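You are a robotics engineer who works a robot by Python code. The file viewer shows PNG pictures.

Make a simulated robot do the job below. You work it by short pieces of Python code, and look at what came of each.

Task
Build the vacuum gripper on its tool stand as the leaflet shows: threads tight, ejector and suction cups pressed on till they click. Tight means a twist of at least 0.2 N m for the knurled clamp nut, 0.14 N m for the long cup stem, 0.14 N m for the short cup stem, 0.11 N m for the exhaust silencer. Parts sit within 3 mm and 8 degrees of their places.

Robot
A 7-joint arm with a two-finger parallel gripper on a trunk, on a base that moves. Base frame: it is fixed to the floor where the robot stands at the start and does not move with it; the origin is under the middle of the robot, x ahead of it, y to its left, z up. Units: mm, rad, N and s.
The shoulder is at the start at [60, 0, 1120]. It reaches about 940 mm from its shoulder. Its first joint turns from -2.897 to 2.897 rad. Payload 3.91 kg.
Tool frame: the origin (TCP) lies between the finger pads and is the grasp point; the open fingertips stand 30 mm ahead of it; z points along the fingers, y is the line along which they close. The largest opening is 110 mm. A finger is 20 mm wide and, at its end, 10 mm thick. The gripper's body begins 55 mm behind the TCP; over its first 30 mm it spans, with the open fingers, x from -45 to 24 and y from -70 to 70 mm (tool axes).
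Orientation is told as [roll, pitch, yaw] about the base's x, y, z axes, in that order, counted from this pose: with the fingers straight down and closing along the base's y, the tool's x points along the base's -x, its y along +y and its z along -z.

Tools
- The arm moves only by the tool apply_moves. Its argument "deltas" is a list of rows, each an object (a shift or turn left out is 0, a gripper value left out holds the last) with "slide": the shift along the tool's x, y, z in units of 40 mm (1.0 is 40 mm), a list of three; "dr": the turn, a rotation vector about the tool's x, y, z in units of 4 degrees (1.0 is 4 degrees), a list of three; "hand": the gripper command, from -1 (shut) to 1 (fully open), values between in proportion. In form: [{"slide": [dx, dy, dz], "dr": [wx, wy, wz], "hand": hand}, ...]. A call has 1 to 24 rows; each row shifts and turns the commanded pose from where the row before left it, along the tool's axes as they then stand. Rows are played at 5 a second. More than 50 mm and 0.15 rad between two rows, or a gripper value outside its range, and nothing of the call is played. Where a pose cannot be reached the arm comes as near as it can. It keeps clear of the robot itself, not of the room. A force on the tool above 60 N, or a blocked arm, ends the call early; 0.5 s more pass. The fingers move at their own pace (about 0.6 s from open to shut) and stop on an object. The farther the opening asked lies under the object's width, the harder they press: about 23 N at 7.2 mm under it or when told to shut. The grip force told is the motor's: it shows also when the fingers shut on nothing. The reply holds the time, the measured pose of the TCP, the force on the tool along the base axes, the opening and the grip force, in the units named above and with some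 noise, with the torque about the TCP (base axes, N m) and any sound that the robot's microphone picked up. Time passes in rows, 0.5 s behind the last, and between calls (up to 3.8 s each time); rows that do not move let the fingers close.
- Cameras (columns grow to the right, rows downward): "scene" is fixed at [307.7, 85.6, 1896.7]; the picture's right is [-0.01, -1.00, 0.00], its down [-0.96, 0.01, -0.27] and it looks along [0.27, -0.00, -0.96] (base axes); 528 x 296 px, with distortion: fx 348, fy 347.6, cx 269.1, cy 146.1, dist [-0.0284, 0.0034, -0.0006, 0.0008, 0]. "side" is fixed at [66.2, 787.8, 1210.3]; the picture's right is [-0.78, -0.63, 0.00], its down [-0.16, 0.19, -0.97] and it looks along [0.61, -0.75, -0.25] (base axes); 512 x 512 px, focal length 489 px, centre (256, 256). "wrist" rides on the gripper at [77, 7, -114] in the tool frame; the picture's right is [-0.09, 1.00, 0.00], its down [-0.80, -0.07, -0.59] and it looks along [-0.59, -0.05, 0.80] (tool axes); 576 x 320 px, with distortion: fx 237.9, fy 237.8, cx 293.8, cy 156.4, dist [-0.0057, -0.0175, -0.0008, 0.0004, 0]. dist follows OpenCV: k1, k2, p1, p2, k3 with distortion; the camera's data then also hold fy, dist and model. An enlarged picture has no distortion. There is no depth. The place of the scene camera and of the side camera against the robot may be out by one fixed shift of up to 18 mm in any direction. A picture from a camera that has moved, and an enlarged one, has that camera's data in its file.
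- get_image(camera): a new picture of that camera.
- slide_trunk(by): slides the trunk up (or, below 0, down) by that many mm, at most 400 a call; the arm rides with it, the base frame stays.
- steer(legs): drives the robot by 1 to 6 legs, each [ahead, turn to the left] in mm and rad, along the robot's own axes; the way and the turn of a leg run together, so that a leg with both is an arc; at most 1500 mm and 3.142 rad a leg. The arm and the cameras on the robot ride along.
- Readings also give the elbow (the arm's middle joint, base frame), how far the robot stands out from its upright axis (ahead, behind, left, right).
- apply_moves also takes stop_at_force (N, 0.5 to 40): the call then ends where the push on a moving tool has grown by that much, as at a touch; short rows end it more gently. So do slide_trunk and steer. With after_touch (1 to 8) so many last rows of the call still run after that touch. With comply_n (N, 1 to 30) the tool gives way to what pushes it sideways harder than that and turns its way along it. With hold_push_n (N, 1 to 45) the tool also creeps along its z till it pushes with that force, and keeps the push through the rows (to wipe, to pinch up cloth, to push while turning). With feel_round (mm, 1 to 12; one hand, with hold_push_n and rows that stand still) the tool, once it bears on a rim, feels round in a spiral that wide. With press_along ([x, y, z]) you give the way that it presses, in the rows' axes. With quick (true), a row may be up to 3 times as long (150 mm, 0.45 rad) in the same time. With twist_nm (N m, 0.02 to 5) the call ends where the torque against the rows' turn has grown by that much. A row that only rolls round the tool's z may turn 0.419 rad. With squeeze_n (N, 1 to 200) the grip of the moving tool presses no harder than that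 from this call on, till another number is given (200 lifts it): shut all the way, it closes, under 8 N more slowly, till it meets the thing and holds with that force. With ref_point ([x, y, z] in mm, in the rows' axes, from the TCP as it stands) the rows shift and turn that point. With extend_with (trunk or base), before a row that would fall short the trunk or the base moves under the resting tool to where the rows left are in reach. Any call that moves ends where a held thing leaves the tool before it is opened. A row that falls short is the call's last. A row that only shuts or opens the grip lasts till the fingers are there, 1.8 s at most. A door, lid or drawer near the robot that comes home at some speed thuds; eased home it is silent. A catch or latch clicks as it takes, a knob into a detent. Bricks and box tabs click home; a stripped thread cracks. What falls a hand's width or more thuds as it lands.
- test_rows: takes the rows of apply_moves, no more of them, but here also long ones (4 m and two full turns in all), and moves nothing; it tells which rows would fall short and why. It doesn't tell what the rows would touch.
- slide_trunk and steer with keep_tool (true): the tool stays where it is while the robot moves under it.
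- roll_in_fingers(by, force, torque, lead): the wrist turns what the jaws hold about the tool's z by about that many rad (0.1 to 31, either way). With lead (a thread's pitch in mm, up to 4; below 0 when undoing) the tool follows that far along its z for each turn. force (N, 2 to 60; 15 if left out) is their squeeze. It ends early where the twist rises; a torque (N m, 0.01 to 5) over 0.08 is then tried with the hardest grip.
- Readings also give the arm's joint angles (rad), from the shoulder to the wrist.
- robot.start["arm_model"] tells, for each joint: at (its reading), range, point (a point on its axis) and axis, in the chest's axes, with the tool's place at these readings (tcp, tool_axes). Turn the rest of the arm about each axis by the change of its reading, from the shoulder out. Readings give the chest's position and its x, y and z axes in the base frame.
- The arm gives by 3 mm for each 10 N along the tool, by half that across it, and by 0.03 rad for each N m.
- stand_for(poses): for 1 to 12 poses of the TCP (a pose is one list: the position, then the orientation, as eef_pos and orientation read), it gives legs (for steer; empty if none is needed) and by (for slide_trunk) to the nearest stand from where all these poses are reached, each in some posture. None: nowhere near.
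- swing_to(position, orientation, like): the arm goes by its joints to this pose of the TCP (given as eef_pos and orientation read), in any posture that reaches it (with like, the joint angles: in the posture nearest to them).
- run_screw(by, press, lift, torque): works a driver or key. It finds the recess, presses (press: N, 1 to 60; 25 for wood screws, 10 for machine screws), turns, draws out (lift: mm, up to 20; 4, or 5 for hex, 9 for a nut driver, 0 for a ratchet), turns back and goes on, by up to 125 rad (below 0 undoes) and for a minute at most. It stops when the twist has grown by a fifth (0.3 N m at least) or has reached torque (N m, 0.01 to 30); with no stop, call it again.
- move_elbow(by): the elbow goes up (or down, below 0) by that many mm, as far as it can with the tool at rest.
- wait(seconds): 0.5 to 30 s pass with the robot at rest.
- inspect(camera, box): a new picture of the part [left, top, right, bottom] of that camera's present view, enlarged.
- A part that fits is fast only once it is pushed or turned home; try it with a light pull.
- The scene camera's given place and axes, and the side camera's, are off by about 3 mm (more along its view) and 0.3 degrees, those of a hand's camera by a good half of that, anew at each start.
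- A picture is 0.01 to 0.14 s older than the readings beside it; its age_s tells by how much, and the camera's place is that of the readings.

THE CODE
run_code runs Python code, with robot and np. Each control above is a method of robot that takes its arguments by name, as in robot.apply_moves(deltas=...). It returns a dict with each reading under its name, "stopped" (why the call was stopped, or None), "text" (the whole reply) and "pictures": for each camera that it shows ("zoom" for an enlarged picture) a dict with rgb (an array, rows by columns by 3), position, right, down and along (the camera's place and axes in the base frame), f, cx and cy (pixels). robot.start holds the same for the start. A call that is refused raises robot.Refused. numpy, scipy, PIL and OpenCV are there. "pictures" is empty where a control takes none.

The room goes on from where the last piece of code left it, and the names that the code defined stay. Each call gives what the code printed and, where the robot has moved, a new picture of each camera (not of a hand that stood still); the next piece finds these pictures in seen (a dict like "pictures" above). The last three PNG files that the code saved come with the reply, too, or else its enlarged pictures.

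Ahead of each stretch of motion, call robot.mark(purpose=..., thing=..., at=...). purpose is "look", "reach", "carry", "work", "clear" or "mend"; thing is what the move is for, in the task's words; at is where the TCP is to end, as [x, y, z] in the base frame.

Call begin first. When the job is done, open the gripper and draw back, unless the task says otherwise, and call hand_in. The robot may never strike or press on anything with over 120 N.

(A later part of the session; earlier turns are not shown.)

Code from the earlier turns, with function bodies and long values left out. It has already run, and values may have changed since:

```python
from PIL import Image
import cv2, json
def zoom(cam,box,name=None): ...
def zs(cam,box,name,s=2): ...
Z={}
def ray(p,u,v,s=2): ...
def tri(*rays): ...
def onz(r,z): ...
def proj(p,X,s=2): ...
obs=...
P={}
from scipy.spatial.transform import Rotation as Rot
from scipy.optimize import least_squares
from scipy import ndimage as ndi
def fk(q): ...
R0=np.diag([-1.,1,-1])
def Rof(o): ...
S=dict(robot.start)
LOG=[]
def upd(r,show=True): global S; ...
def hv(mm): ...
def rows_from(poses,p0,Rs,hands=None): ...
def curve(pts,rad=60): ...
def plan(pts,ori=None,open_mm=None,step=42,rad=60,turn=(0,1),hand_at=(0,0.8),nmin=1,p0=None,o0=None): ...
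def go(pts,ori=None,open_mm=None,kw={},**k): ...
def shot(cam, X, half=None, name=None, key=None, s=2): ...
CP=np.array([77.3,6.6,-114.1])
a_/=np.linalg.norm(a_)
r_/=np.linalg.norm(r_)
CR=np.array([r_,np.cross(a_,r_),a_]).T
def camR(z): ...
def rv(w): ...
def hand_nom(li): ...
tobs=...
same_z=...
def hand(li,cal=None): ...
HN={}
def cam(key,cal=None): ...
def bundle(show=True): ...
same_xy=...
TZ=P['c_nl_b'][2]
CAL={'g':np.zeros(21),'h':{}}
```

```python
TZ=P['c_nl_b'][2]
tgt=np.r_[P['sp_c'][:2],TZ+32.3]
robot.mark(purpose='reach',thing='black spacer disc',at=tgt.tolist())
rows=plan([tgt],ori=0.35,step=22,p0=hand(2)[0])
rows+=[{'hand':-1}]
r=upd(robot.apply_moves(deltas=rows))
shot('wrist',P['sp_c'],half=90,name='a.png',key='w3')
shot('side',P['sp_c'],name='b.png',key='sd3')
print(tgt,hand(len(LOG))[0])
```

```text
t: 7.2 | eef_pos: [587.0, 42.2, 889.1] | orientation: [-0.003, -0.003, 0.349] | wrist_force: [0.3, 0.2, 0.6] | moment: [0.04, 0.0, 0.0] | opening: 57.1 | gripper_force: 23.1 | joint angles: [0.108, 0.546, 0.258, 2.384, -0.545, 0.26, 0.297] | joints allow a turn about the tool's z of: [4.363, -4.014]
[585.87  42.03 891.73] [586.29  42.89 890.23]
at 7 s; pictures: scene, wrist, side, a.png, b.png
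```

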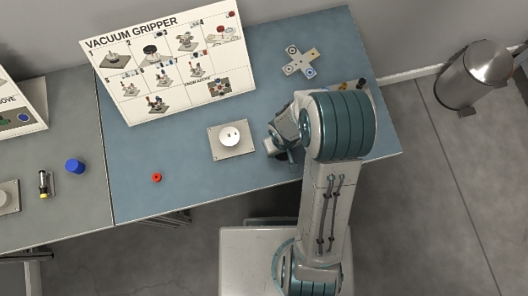

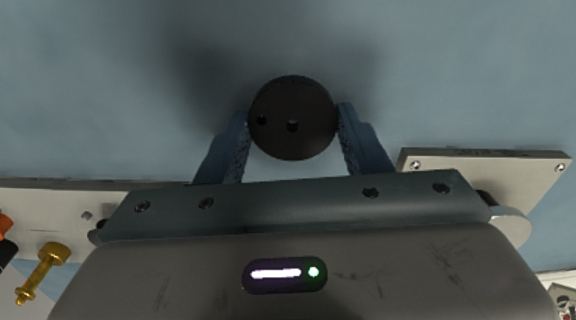

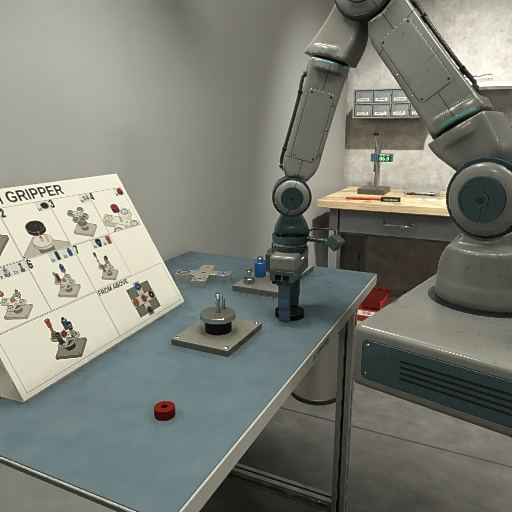

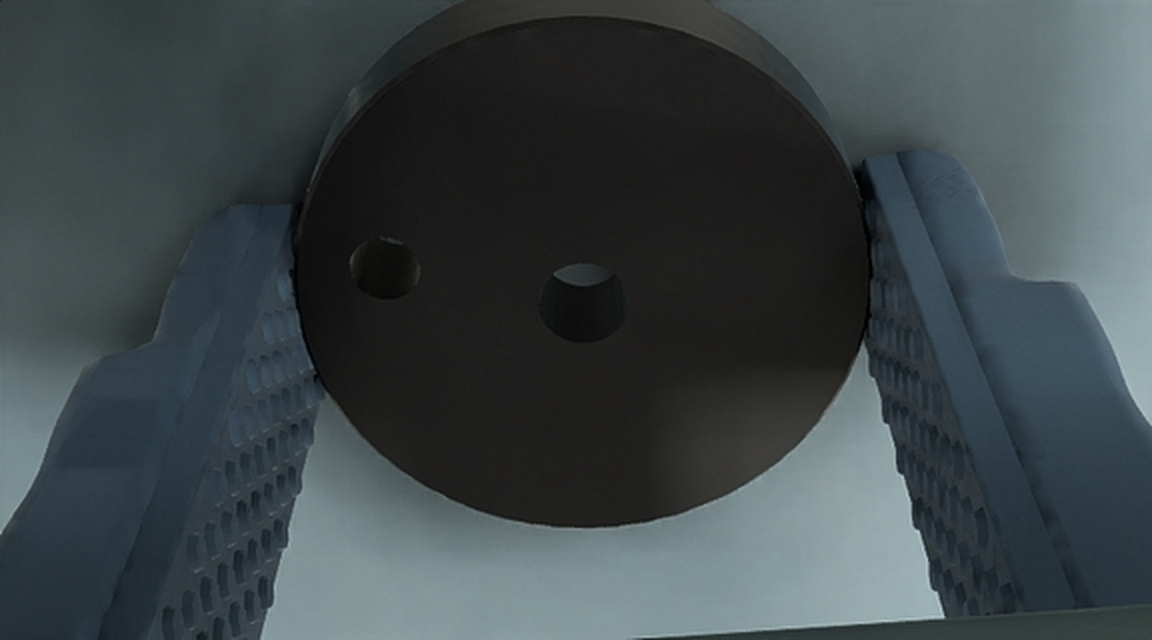

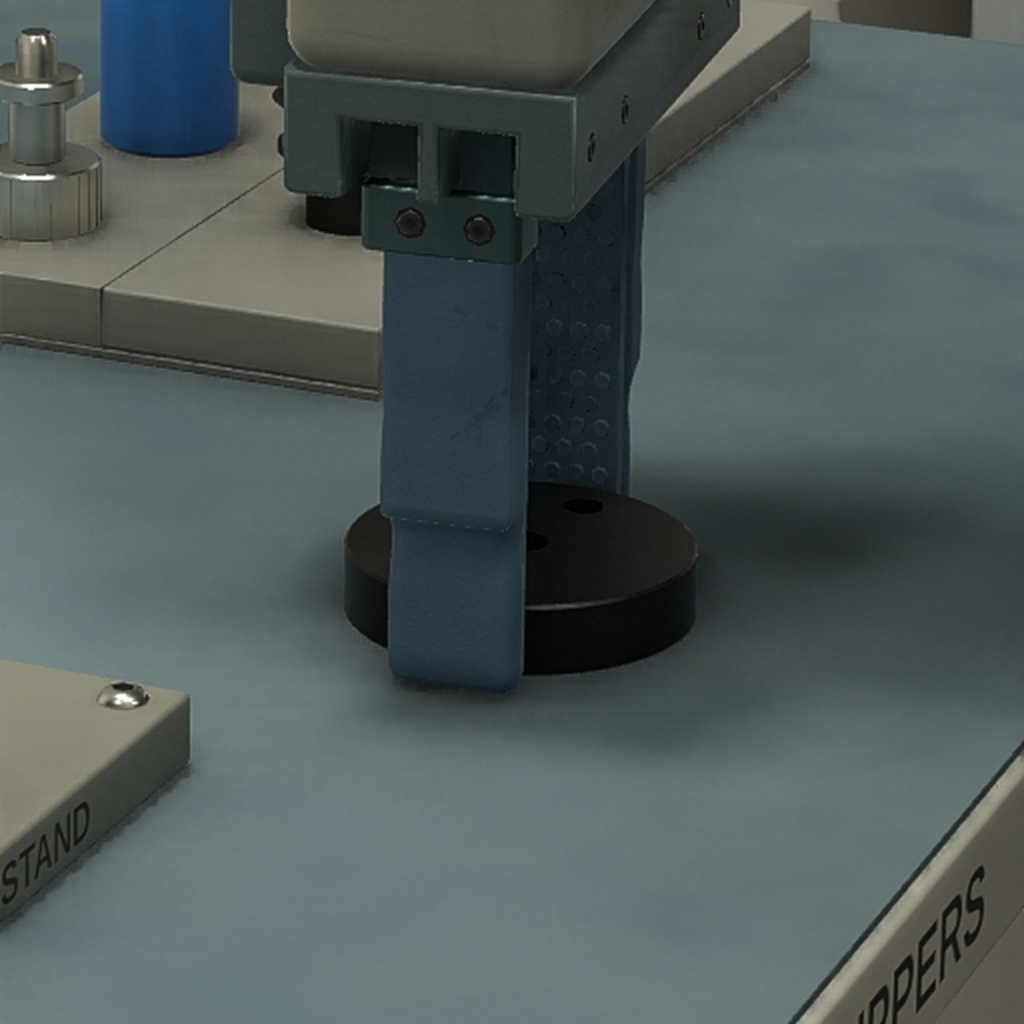

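```python
def circ(c,r,th): return np.array(c)+r*np.stack([np.cos(th),np.sin(th),0*th],-1)
def edgefit(C,c,r,arcs=((0,360),),win=8,fit_r=True,iters=3,rel=True,sig=0.7):
    # horizontal circle at height c[2]; angle 0 = side nearest to the camera
    img=np.sqrt(C['rgb'].astype(float)+4);img=np.stack([ndi.gaussian_filter(img[...,k],sig) for k in range(3)],-1)
    c=np.array(c,float);a0=np.arctan2(*(C['position']-c)[1::-1]) if rel else 0
    th=a0+np.radians(np.concatenate([np.arange(a,b,3) for a,b in arcs]))
    H,W=img.shape[:2]
    for it in range(iters):
        u=proj(C,circ(c,r,th));t=proj(C,circ(c,r,th+1e-3))-u;t/=np.linalg.norm(t,axis=1)[:,None];n=np.stack([t[:,1],-t[:,0]],-1)
        ds=np.arange(-win,win+.01,0.25);Q=(u[:,None]+ds[None,:,None]*n[:,None])/2-0.5
        v=np.stack([ndi.map_coordinates(img[...,k],[Q[...,1],Q[...,0]],order=3,mode='nearest') for k in range(3)],-1)
        g=np.linalg.norm(np.gradient(v,axis=1),axis=-1);j=g.argmax(1)
        ok=(j>0)&(j<len(ds)-1)&(u[:,0]>4)&(u[:,0]<2*W-4)&(u[:,1]>4)&(u[:,1]<2*H-4)
        E=u+ds[j][:,None]*n
        f=lambda x:((proj(C,circ([x[0],x[1],c[2]],x[2] if fit_r else r,th))-E)*n).sum(1)[ok]
        s=least_squares(f,[c[0],c[1],r],loss='cauchy',f_scale=0.7)
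        c[:2]=s.x[:2];r=s.x[2] if fit_r else r;win=max(3,win*0.6)
    return dict(c=c,r=r,uv=proj(C,c),med=float(np.median(np.abs(s.fun))),E=E[ok],n=int(ok.sum()))
def over(C,circles=(),name='o.png',pts=(),gamma=1,crop=None,lines=()):
    im=(255*(C['rgb']/255.)**gamma).astype(np.uint8);im=np.ascontiguousarray(cv2.resize(im,None,fx=2,fy=2,interpolation=cv2.INTER_CUBIC))
    for c,r in circles:
        u=proj(C,circ(c,r,np.linspace(0,2*np.pi,73)))-0.5
        for a in u: cv2.circle(im,(int(a[0]*16),int(a[1]*16)),12,(0,255,0),-1,cv2.LINE_AA,4)
    for X in pts:
        a=proj(C,X)-0.5;cv2.circle(im,(int(a[0]*16),int(a[1]*16)),32,(255,0,255),-1,cv2.LINE_AA,4)
    for A,B in lines:
        a=(proj(C,A)-0.5)*16;b=(proj(C,B)-0.5)*16;cv2.line(im,(int(a[0]),int(a[1])),(int(b[0]),int(b[1])),(0,255,0),1,cv2.LINE_AA,4)
    if crop: im=cv2.resize(im[crop[1]:crop[3],crop[0]:crop[2]],None,fx=2,fy=2,interpolation=cv2.INTER_CUBIC)
    Image.fromarray(im).save(name)
def pf(n,f): print(n,f['c'],'r %.2f'%f['r'],'uv',f['uv'],'med %.2f'%f['med'],f['n'])
for key in ['sc_stand','w2_sp','w3']:
    C=cam(key)
    c0=P['sp_c'] if key!='w3' else onz(ray(C,583,303),P['sp_c'][2])
    h0=P['sp_h'] if key!='w3' else onz(ray(C,385,268),P['sp_c'][2])
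    f1=edgefit(C,c0,4.4,win=6);f2=edgefit(C,h0,3.4,win=6);f3=edgefit(C,c0,29,arcs=((110,250),),win=8,fit_r=False)
    print(key);pf('c',f1);pf('h',f2);pf('rim',f3);d=f2['c']-f1['c'];print(np.degrees(np.arctan2(d[1],d[0])),np.linalg.norm(d))
over(C,[(f['c'],f['r']) for f in(f1,f2,f3)],'a.png',gamma=0.5)
t,R=hand(len(LOG));SPc=R.T@(f1['c']-t);SPh=R.T@(f2['c']-t);print(SPc,SPh)
C=cam('sd_stand');print(tri(ray(C,511,404),ray(cam('sc_stand'),311,224)))
f=edgefit(cam('sc_stand'),np.r_[P['stud'][:2],903],31.5,arcs=((100,260),));pf('flange',f)
```

```text
sc_stand
c [585.84  41.99 871.27] r 4.47 uv [873.76 381.45] med 0.19 117
h [587.08  22.05 871.25] r 3.33 uv [942.34 376.28] med 0.21 120
rim [585.85  41.95 871.27] r 29.00 uv [873.89 381.41] med 0.02 47
-86.45173936279916 19.97909077950003
w2_sp
c [585.94  41.96 871.27] r 4.49 uv [575.48 325.25] med 0.22 106
h [587.15  22.12 871.25] r 3.40 uv [405.75 291.67] med 0.25 108
rim [585.42  41.9  871.27] r 29.00 uv [576.16 320.86] med 0.46 47
-86.5047961513608 19.88488717465203
w3
c [584.78  42.14 871.27] r 4.46 uv [583.39 303.91] med 0.24 105
h [585.99  22.46 871.27] r 3.40 uv [384.84 268.84] med 0.22 99
rim [583.77  41.95 871.27] r 29.00 uv [584.22 294.83] med 0.65 41
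-86.45906404959571 19.710044797548235
[ 1.74 -0.16 18.96] [  7.33 -19.06  18.98]
(array([626.38, 202.39, 903.65]), [0.19, 0.19])
flange [626.73 202.48 903.  ] r 30.99 uv [310.58 222.97] med 0.23 54
at 7 s; pictures: a.png
```

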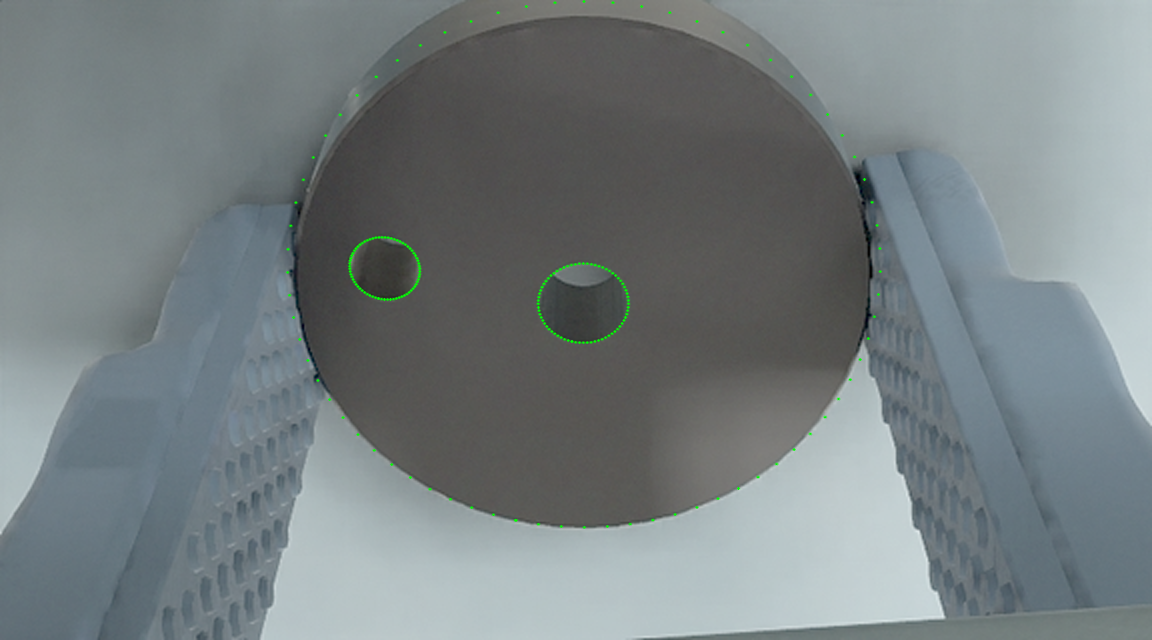

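```python
d=P['c_nr']-P['c_nl']+P['c_fr']-P['c_fl'];ANG=np.arctan2(d[1],d[0]);print(np.degrees(ANG))
t,R=hand(len(LOG));yaw0=Rot.from_matrix(R@R0).as_euler('xyz')
yaw=yaw0[2]+ANG-np.radians(-86.46)
tgt=P['stud']+[0,0,6+12]-Rof([0,0,yaw])@np.array([1.0,-0.16,19.5]);print(yaw,tgt)
robot.mark(purpose='carry',thing='black spacer disc',at=[tgt[0],tgt[1],935])
go([[589,52,997],[tgt[0],tgt[1],997],tgt],ori=yaw,p0=t,o0=yaw0,step=36)
shot('wrist',P['stud']+[0,0,-15],half=110,name='a.png',key='w4')
shot('side',P['stud']+[0,0,-10],name='b.png',key='sd4')
shot('scene',P['stud'],name='c.png',key='sc4')
print(hand(len(LOG))[0])
```

```text
-76.55635803896939
0.5220772055394005 [627.14 203.04 977.84]
t: 9.7 | eef_pos: [627.3, 204.8, 979.1] | orientation: [0.006, 0.0, 0.521] | wrist_force: [-0.5, 0.1, -0.2] | moment: [0.0, 0.0, -0.01] | opening: 57.1 | gripper_force: 22.8 | joint angles: [-0.026, 0.503, 0.56, 2.079, -0.417, 0.668, 0.344] | joints allow a turn about the tool's z of: [4.014, -4.014]
[627.63 204.44 979.24]
at 10 s; pictures: scene, wrist, side, a.png, b.png, c.png
```

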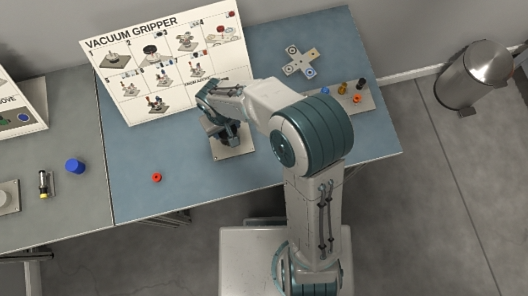

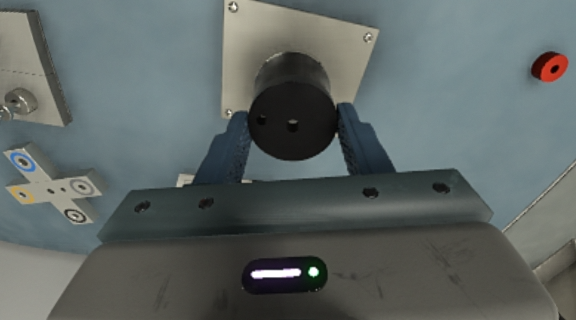

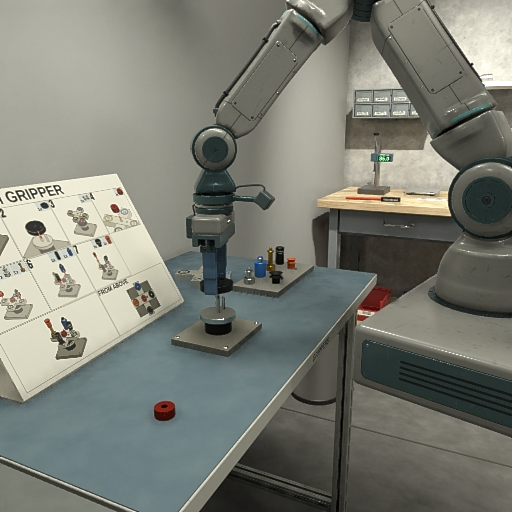

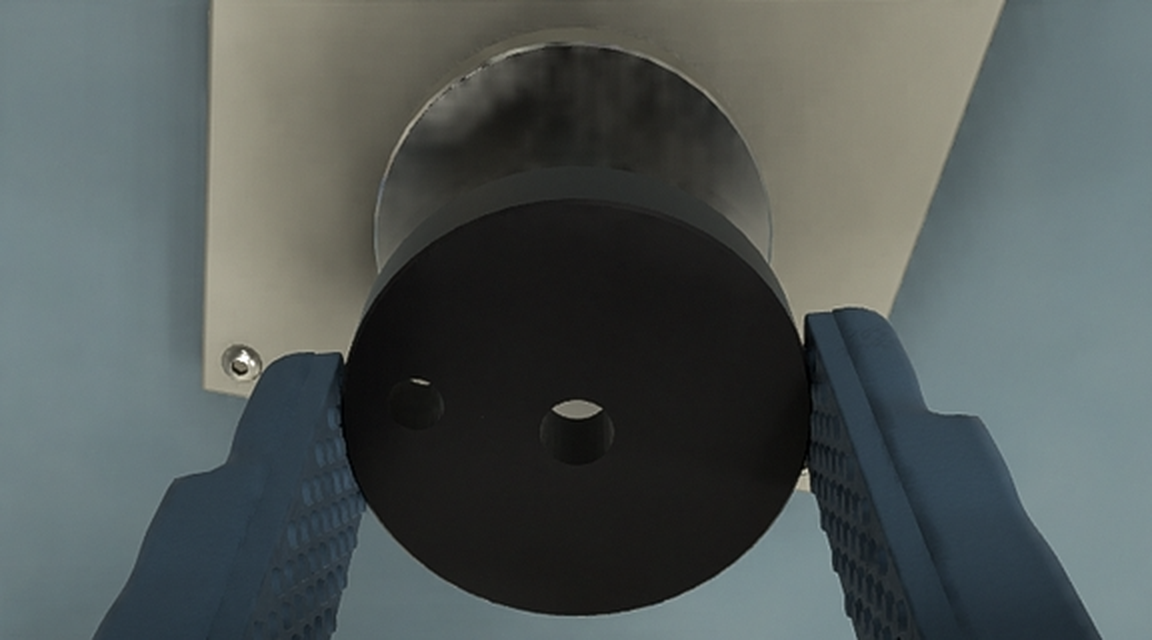

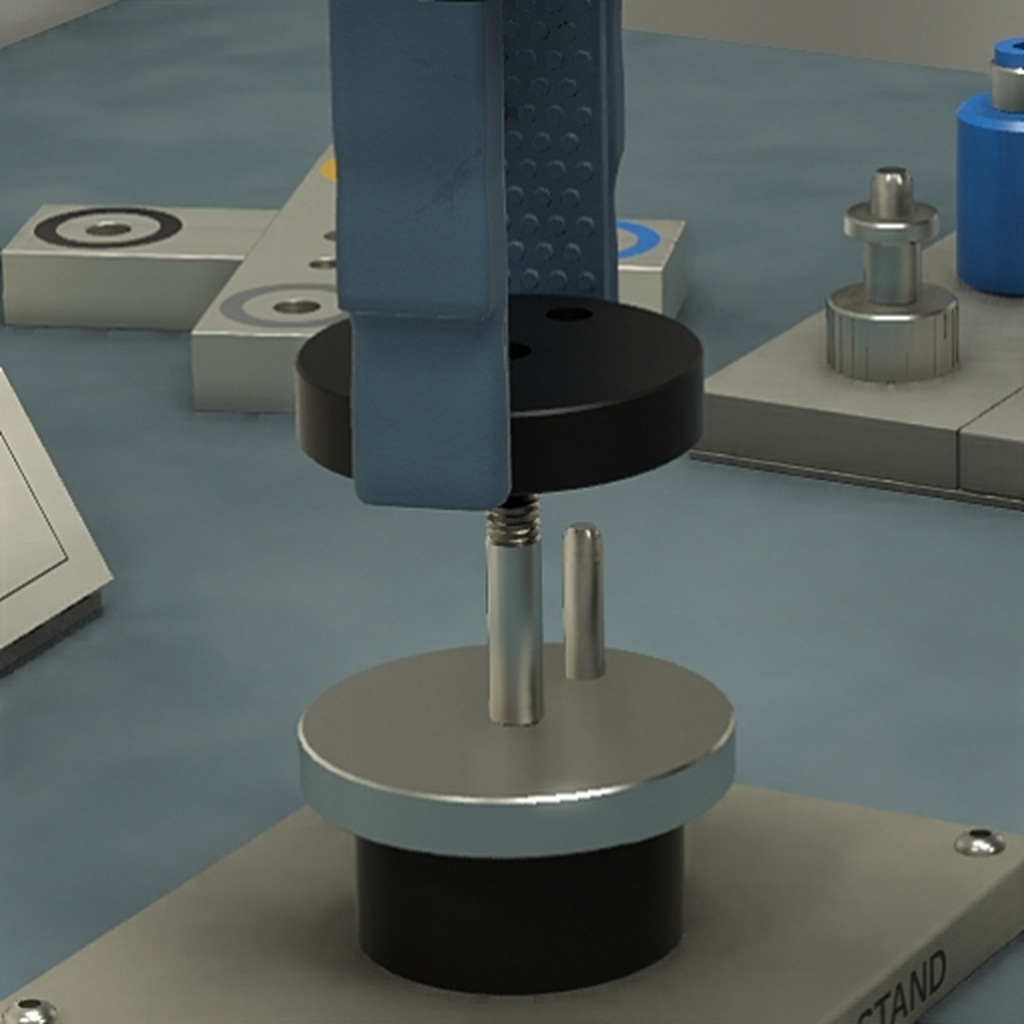

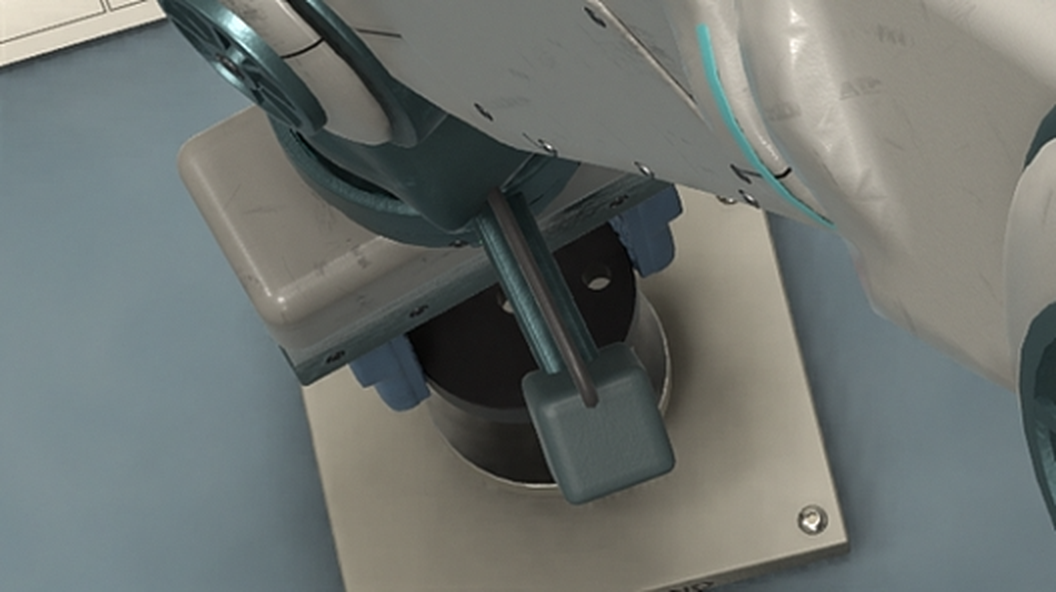

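```python
def wz(box,name,key):
    z=zs('wrist',box,name or 'tmp.jpg');z.update(cam='wrist',tcp=np.array(S['eef_pos']),ori=np.array(S['orientation']),li=len(LOG));Z[key]=z;return z
wz([0,130,180,230],None,'w4_x');wz([480,40,576,93],None,'w4_n');wz([210,0,390,100],None,'w4_s');wz([235,85,345,146],None,'w4_h')
def setobs(n,key,uv,s=0.6):
    obs[n]=[o for o in obs.get(n,[]) if o[0]!=key]+[(key,float(uv[0]),float(uv[1]),s)]
def refine(n,key,r,s=0.6,guess=None,z=None,**k):
    C=cam(key);c=P[n] if guess is None else onz(ray(C,*guess),P[n][2] if z is None else z)
    f=edgefit(C,c,r,**k);pf(n+' '+key,f);setobs(n,key,f['uv'],s);return f
XR={'x_c':4.4,'x_h':3.4,'x_grey':4.4,'x_gold':4.4,'x_blk':4.4,'x_blue':5.4}
for n,r_ in XR.items():
    for key in['sc_cross','sd_cross']: refine(n,key,r_,win=4)
refine('nut','sc_nut',4.4,win=4);refine('nut','sd_nut',4.4,win=5)
for n,r_ in[('sp_c',4.45),('sp_h',3.4)]:
    for key in['sc_stand','sd_tray','w0','w1','w2_sp']: refine(n,key,r_,win=4)
over(cam('w4_x'),[(P[n],r_) for n,r_ in XR.items()],'a.png')
over(cam('w4_n'),[(P['nut'],4.4)],'b.png')
over(cam('w4_s'),[(np.r_[P['stud'][:2],903.5],31.5)],'c.png',pts=[P['c_nl'],P['c_nr']])
```

```text
x_c sc_cross [889.67 -25.51 875.21] r 4.55 uv [515.45 295.05] med 0.24 120
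x_c sd_cross [889.46 -24.97 875.21] r 4.42 uv [466.6  452.63] med 0.25 120
x_h sc_cross [878.55  -8.9  875.2 ] r 3.40 uv [456.4  332.43] med 0.24 120
x_h sd_cross [878.34  -8.34 875.2 ] r 3.31 uv [446.99 481.23] med 0.25 120
x_grey sc_cross [862.53  15.17 875.2 ] r 4.56 uv [370.29 386.61] med 0.23 120
x_grey sd_cross [862.36  15.67 875.2 ] r 4.43 uv [417.25 524.15] med 0.25 120
x_gold sc_cross [916.81 -66.22 875.2 ] r 4.53 uv [658.84 204.71] med 0.24 120
x_gold sd_cross [916.62 -65.69 875.2 ] r 4.40 uv [512.21 386.48] med 0.24 120
x_blk sc_cross [930.23   1.73 875.22] r 4.59 uv [411.45 165.56] med 0.24 120
x_blk sd_cross [929.72   2.49 875.22] r 4.30 uv [229.34 447.07] med 0.48 120
x_blue sc_cross [848.96 -52.72 875.21] r 5.52 uv [621.34 427.56] med 0.24 120
x_blue sd_cross [848.47 -51.96 875.21] r 5.24 uv [706.42 459.32] med 0.26 120
nut sc_nut [510.73 424.97 872.44] r 4.19 uv [521.46 301.  ] med 0.00 120
nut sd_nut [510.66 425.09 872.44] r 4.27 uv [511.51 461.76] med 0.24 120
sp_c sc_stand [585.85  41.98 871.27] r 4.47 uv [873.77 381.42] med 0.21 118
sp_c sd_tray [585.92  42.05 871.27] r 4.35 uv [711.87 879.99] med 0.01 120
sp_c w0 [586.09  42.01 871.27] r 4.31 uv [208.2  274.55] med 0.01 120
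sp_c w1 [586.03  42.12 871.27] r 4.37 uv [511.28 274.59] med 0.01 120
sp_c w2_sp [585.94  41.96 871.27] r 4.49 uv [575.47 325.25] med 0.22 106
sp_h sc_stand [587.08  22.04 871.25] r 3.33 uv [942.35 376.27] med 0.23 120
sp_h sd_tray [587.17  22.07 871.25] r 3.24 uv [774.85 844.98] med 0.02 120
sp_h w0 [587.3   22.05 871.25] r 3.17 uv [135.26 283.54] med 0.02 120
sp_h w1 [587.3   22.17 871.25] r 3.25 uv [439.79 285.78] med 0.03 120
sp_h w2_sp [587.15  22.12 871.25] r 3.40 uv [405.75 291.68] med 0.26 108
at 10 s; pictures: a.png, b.png, c.png
```

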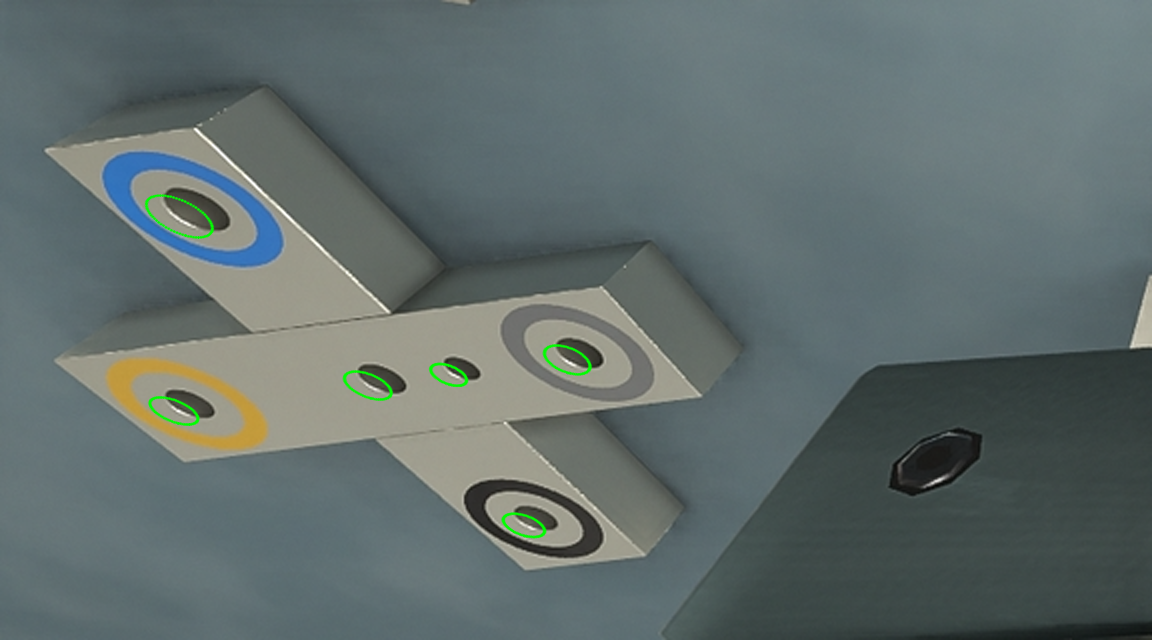

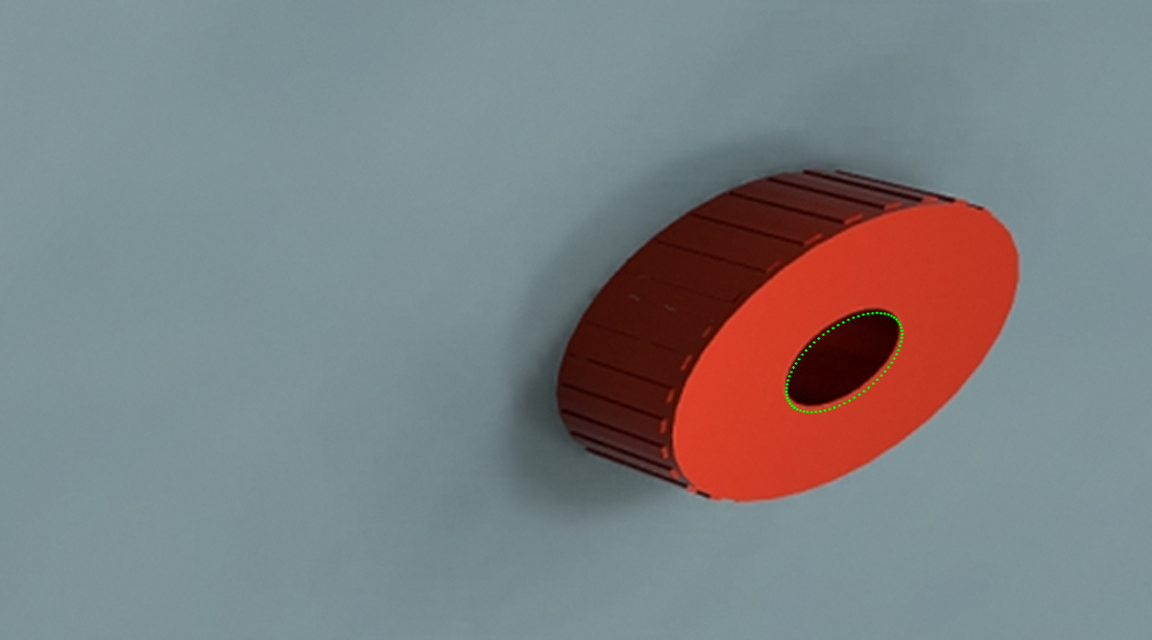

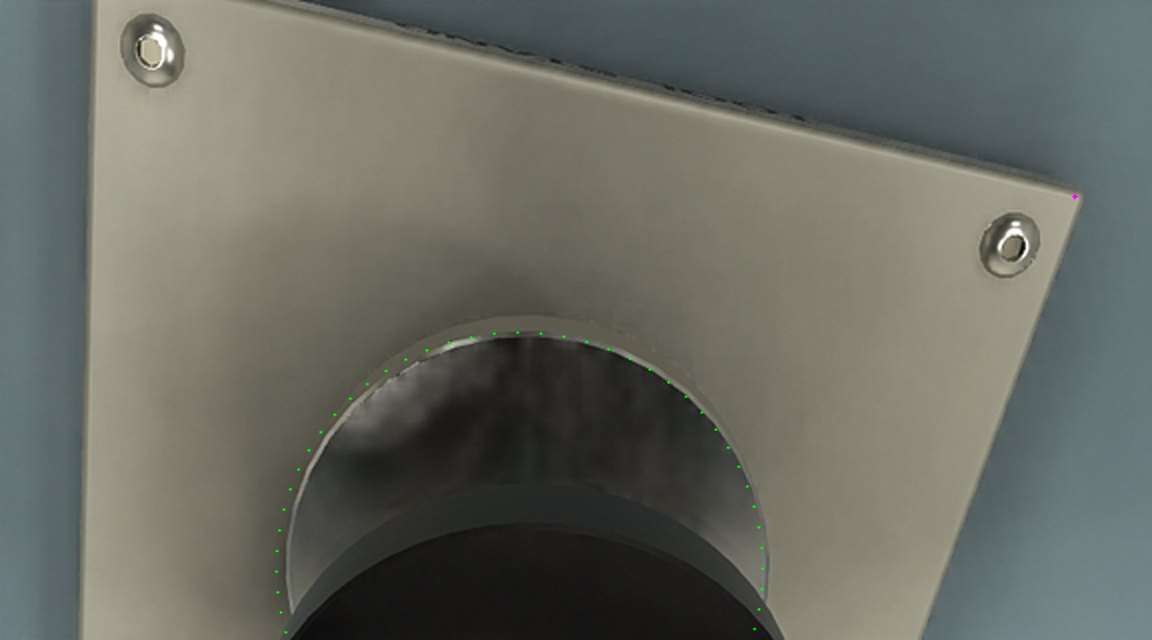

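```python
for n,g in {'x_c':(381,379),'x_h':(461,369),'x_grey':(579,353),'x_gold':(189,404),'x_blk':(535,519),'x_blue':(196,209)}.items(): refine(n,'w4_x',XR[n],guess=g,win=4)
refine('nut','w4_n',4.3,guess=(843,357),win=6,s=1.2)
setobs('c_nl','w4_s',(1083,197),2);setobs('c_fr','w4',(204,388),1.5)
P['fl']=np.r_[P['stud'][:2],903.3]
refine('fl','sc_stand',31,arcs=((100,260),),win=4)
f=refine('fl','sd_stand',31,arcs=((100,140),(200,260)),win=4)
f2=refine('fl','w0',31,arcs=((100,150),(210,260)),win=5)
f3=refine('fl','w4_s',31,arcs=((-95,95),),guess=(528,582),win=8,s=1.5)
P['s4c']=onz(ray(cam('w4'),577,432),959.5);P['s4h']=onz(ray(cam('w4'),415,404),959.5)
a=refine('s4c','w4_h',4.45,win=8);b=refine('s4h','w4_h',3.4,win=8)
c=refine('s4c','sd4',28.5,guess=(500,351),arcs=((95,135),(235,265)),win=5);d=refine('s4h','sd4',3.3,guess=(569,314),win=4)
e=refine('s4h','sc4',3.4,guess=(596,278),win=4)
same_xy.append(['fl','stud'])
bundle()
for k in ['fl','stud','pin','s4c','s4h','x_c','nut','c_nl_b']:print(k,P[k])
over(cam('sd4'),[(c['c'],c['r']),(d['c'],d['r']),(P['fl'],31),(P['stud'],4),(P['pin'],3)],'a.png',gamma=0.6,crop=(256,256,768,868))
over(cam('w4_s'),[(P['fl'],31),(P['s4c'],28.5)],'b.png')
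d=P['s4h']-P['s4c'];print(np.degrees(np.arctan2(d[1],d[0])),np.linalg.norm(d));t,R=hand(len(LOG));print(t,R.T@(P['s4c']-t),Rot.from_matrix(R@R0).as_euler('xyz')*1000)
```

```text
x_c w4_x [886.25 -22.35 875.21] r 4.47 uv [382.28 378.89] med 0.22 120
x_h w4_x [875.32  -5.91 875.2 ] r 3.37 uv [462.45 368.56] med 0.27 120
x_grey w4_x [859.46  17.86 875.2 ] r 4.48 uv [579.92 353.23] med 0.25 120
x_gold w4_x [913.03 -62.5  875.2 ] r 4.43 uv [190.26 403.9 ] med 0.29 120
x_blk w4_x [926.39   4.7  875.22] r 4.49 uv [536.2  518.12] med 0.25 120
x_blue w4_x [845.77 -49.14 875.21] r 5.38 uv [197.2  209.75] med 0.24 120
nut w4_n [510.52 424.49 872.44] r 4.28 uv [842.35 358.03] med 0.22 120
fl sc_stand [626.65 202.44 903.3 ] r 30.97 uv [310.57 222.93] med 0.24 54
fl sd_stand [629.51 205.32 903.3 ] r 35.72 uv [485.86 407.07] med 0.49 30
fl w0 [627.11 203.26 903.3 ] r 31.35 uv [816.4  414.34] med 0.27 33
fl w4_s [626.2  203.33 903.3 ] r 31.18 uv [527.1  591.92] med 0.53 59
s4c w4_h [626.53 203.67 959.5 ] r 4.51 uv [607.85 435.06] med 0.22 117
s4h w4_h [631.05 184.4  959.5 ] r 3.42 uv [282.78 377.79] med 0.35 111
s4c sd4 [627.65 203.06 959.5 ] r 28.69 uv [500.31 353.35] med 0.01 24
s4h sd4 [632.71 183.24 959.5 ] r 3.29 uv [569.06 314.42] med 0.24 120
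s4h sc4 [632.11 183.53 959.5 ] r 3.50 uv [596.8  275.83] med 0.21 113
cost 107.92294839222822 g [[3.2, -2.82, 4.16], [0.87, 1.55, 0.58], [3.49, -0.75, -3.13], [-0.42, -2.0, -0.02], [1.7, 1.36, 2.04], [-1.69, -0.37, 0.67], [-3.43, -0.22, -0.64]]
{0: array([ 0.17,  0.43,  0.06,  0.87, -0.21, -0.84]), 1: array([-0.09,  0.  , -0.01, -0.01,  0.55, -0.08]), 2: array([-0.25, -0.05, -0.58,  1.05,  0.27,  1.53]), 4: array([ 0.16, -0.36,  0.49, -0.83, -0.36,  0.04])}
[('stud', 'sd_stand', [-3.6, 1.9]), ('pin', 'w0', [-0.0, 6.0]), ('c_nl', 'w4_s', [-3.0, -1.4]), ('fl', 'sd_stand', [21.6, -0.3]), ((10, 55, 30), 'w_h0', [-3.1, -1.3]), ((-10, 55, 30), 'w_h0', [-2.3, 3.7]), ((10, -55, 30), 'w_h0', [1.0, -2.8]), ((-10, 40, 30), 'w2_f', [-2.5, 1.5]), ((10, -40, 30), 'w2_f', [4.4, -2.3]), ((-10, -40, 30), 'w2_f', [6.5, 2.1]), ((-10, -40, 30), 'sd_h2', [-0.7, -2.8])]
fl [626.74 203.18 902.36]
stud [626.69 203.13 939.29]
pin [631.23 183.14 926.29]
s4c [627.33 203.6  958.79]
s4h [631.89 184.12 958.91]
x_c [890.35 -25.37 874.14]
nut [510.26 425.35 871.26]
c_nl_b [558.07 252.44 858.55]
-76.81844928330221 20.012283069750865
[627.79 204.08 979.74] [ 0.64 -0.27 20.95] [  4.2   -0.   520.38]
at 10 s; pictures: a.png, b.png
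```

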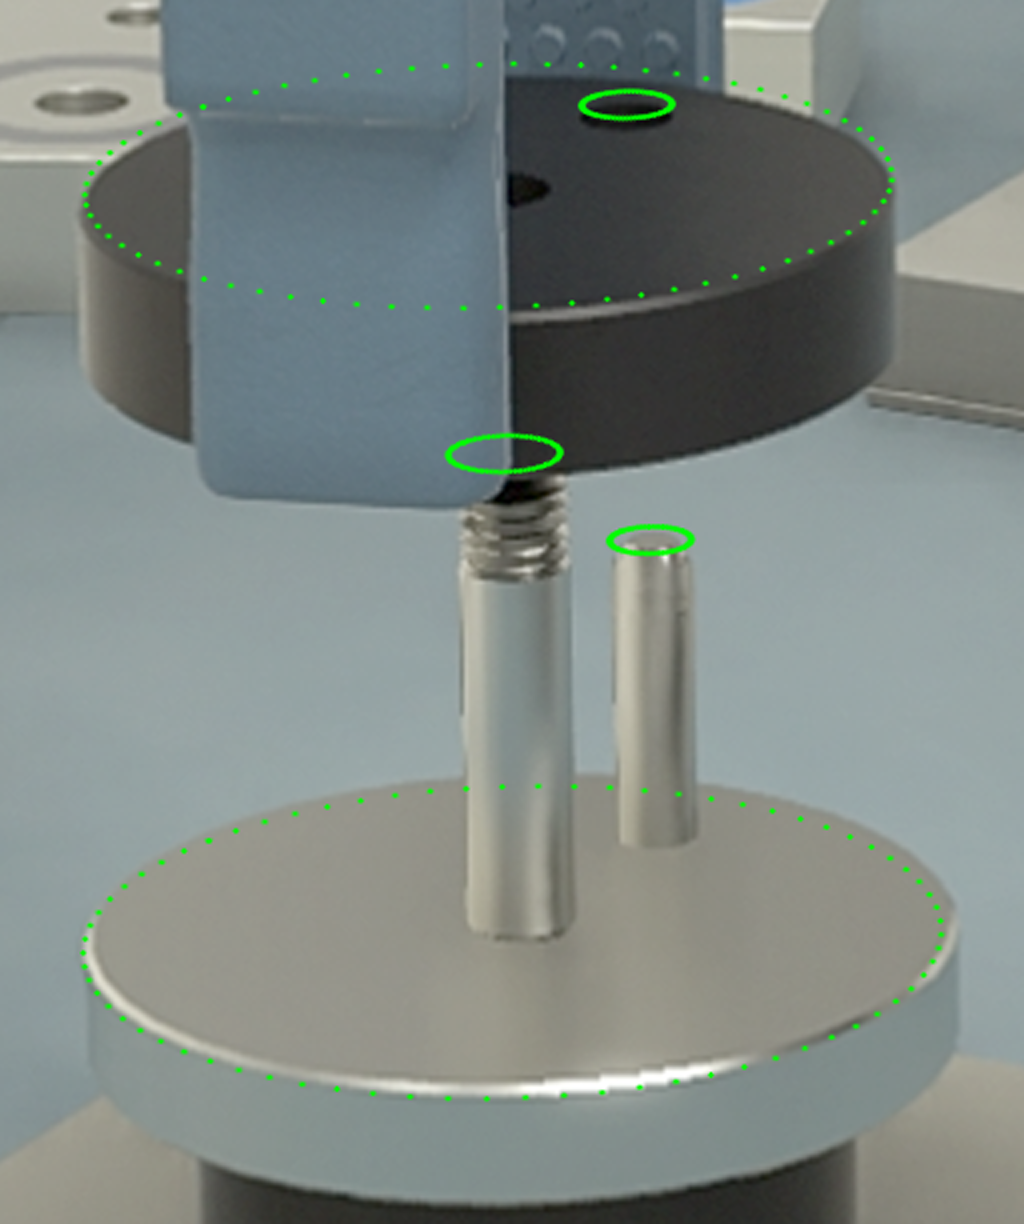

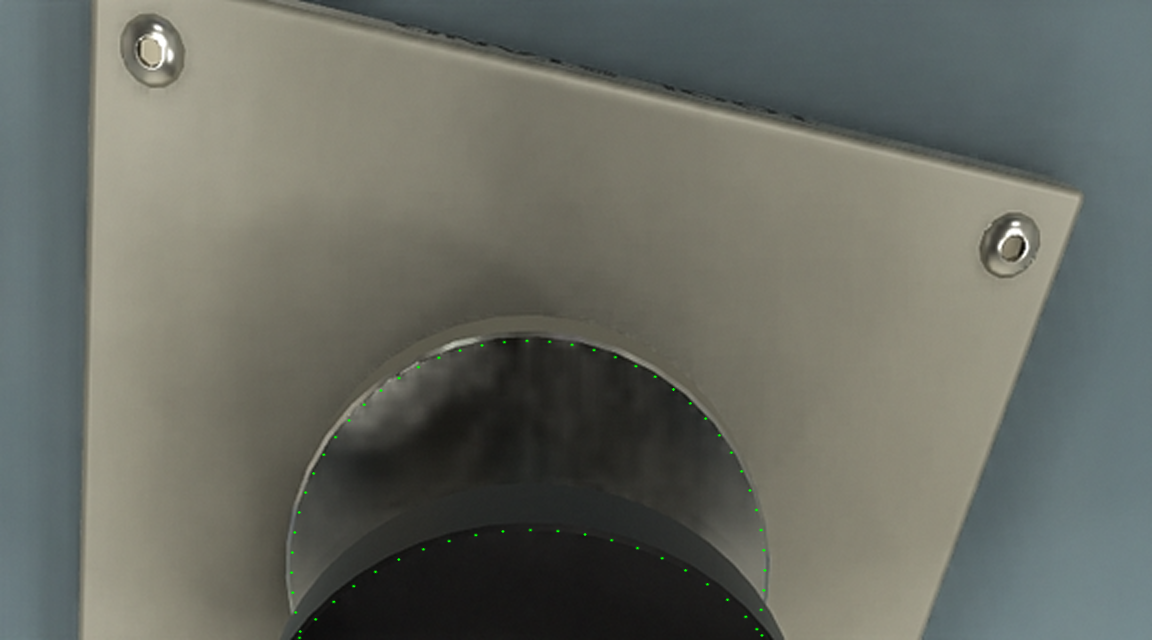

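```python
f=refine('fl','sd_stand',31.3,guess=(511,404),arcs=((85,135),(205,275)),win=4,fit_r=False)
obs['stud']=[(k,u,v,2) for k,u,v,*_ in obs['stud']]
bundle()
for k in ['fl','stud','pin','s4c','s4h','x_c','nut','c_nl_b','sp_c']:print(k,P[k])
over(cam('sd4'),[(P['s4c'],28.5),(P['s4c']-[0,0,12],28.5),(P['s4h'],3.3),(P['fl'],31.3),(P['stud']-[0,0,12],4),(P['fl'],4),(P['pin'],3)],'a.png',gamma=0.6,crop=(256,256,768,868))
d=P['s4h']-P['s4c'];print(np.degrees(np.arctan2(d[1],d[0])),np.linalg.norm(d));t,R=hand(len(LOG));print(t,R.T@(P['s4c']-t),Rot.from_matrix(R@R0).as_euler('xyz')*1000)
d=P['pin']-P['fl'];print(np.degrees(np.arctan2(d[1],d[0])),np.linalg.norm(d[:2]))
d=P['c_nr']-P['c_nl']+P['c_fr']-P['c_fl'];ANG=np.arctan2(d[1],d[0]);print(np.degrees(ANG),(P['c_nr']+P['c_nl']+P['c_fr']+P['c_fl'])/4)
```

```text
fl sd_stand [627.78 201.19 902.36] r 31.30 uv [511.17 401.88] med 0.32 41
cost 29.932349460159685 g [[3.31, -3.45, 3.92], [0.66, 0.98, 0.3], [4.69, -0.98, -3.01], [-0.2, -1.49, 0.24], [1.87, 1.18, 1.8], [-1.65, -0.45, 0.68], [-3.89, -0.47, -0.73]]
{0: array([ 0.16,  0.33, -0.04,  1.07, -0.23, -0.66]), 1: array([-0.11,  0.02, -0.03, -0.03,  0.65, -0.06]), 2: array([-0.26,  0.05, -0.51,  1.11,  0.24,  1.5 ]), 4: array([ 0.19, -0.39,  0.57, -0.86, -0.49, -0.07])}
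[('pin', 'w0', [-1.0, 5.9]), ((10, 55, 30), 'w_h0', [-3.1, -1.3]), ((-10, 55, 30), 'w_h0', [-2.4, 3.7]), ((10, -55, 30), 'w_h0', [1.1, -2.7]), ((-10, 40, 30), 'w2_f', [-2.5, 1.4]), ((10, -40, 30), 'w2_f', [4.5, -2.2]), ((-10, -40, 30), 'w2_f', [6.5, 2.2]), ((-10, -40, 30), 'sd_h2', [-0.9, -2.7])]
fl [626.3  202.78 903.34]
stud [626.29 202.78 939.62]
pin [631.22 183.16 926.42]
s4c [627.36 203.56 958.88]
s4h [631.91 184.07 959.  ]
x_c [890.09 -25.2  874.35]
nut [510.32 425.35 871.47]
c_nl_b [558.05 252.53 858.74]
sp_c [585.77  42.23 870.63]
-76.84899119990513 20.013520772729482
[627.82 204.05 979.82] [ 0.64 -0.28 20.94] [  4.1   -0.09 520.26]
-75.92713169567813 20.232828421718015
-76.53010095602635 [626.08 202.81 869.96]
at 10 s; pictures: a.png
```

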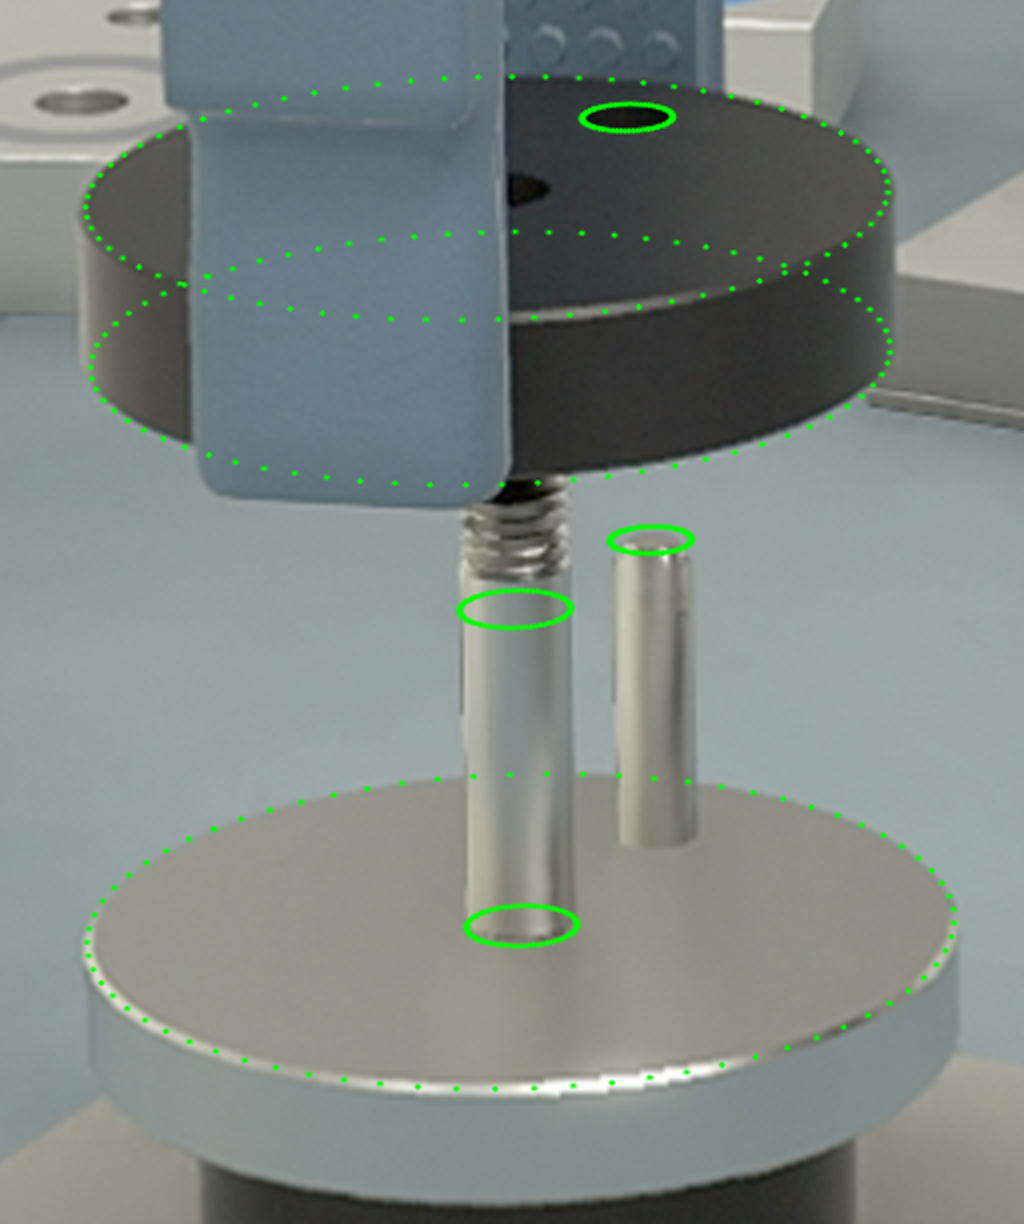

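```python
def rel_rows(steps,R=None,drot=None):
    # steps: shifts in base axes; drot: base-axes rotation vector done in the first row
    R=Rof(S['orientation']) if R is None else R;rows=[]
    for i,d in enumerate(steps):
        row={'slide':(R.T@np.array(d,float)/40).tolist()}
        if i==0 and drot is not None:
            row['dr']=(R.T@np.array(drot)/np.radians(4)).tolist();R=rv(drot)@R
        rows.append(row)
    return rows
t,R=hand(len(LOG))
e=P['fl']-P['s4c']
robot.mark(purpose='carry',thing='black spacer disc',at=[626.8,203.3,935])
rows=rel_rows([[e[0],e[1]+0.1,-2.5],[0,0,-2.5]]+[[0,0,-2]]*3+[[0,0,-3]]*2+[[0,0,-2]]*4+[[0,0,-3.5]]*4+[[0,0,-2.5],[0,0,-2],[0,0,-1],[0,0,-0.6]],R,[-0.005,0,0.006])
r=upd(robot.apply_moves(deltas=rows,stop_at_force=7))
shot('side',P['stud']+[0,0,-10],name='b.png',key='sd5');shot('wrist',P['stud']+[0,0,-25],half=110,name='a.png',key='w5');print(hand(len(LOG))[0])
```

```text
t: 12.0 | eef_pos: [625.2, 203.1, 963.3] | orientation: [-0.003, -0.002, 0.528] | wrist_force: [0.1, 0.7, 1.2] | moment: [-0.01, -0.01, -0.01] | opening: 57.1 | gripper_force: 23.0 | joint angles: [-0.051, 0.527, 0.531, 2.094, -0.452, 0.63, 0.367] | joints allow a turn about the tool's z of: [4.014, -4.014] | stopped in row 9: the force on the tool changed by as much as was asked; the commanded pose now lies on the row's line, as far along as the tool got
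STOPPED stopped in row 9: the force on the tool changed by as much as was asked; the commanded pose now lies on the row's line, as far along as the tool got
[625.34 203.16 964.15]
at 12 s; pictures: scene, wrist, side, b.png, a.png
```

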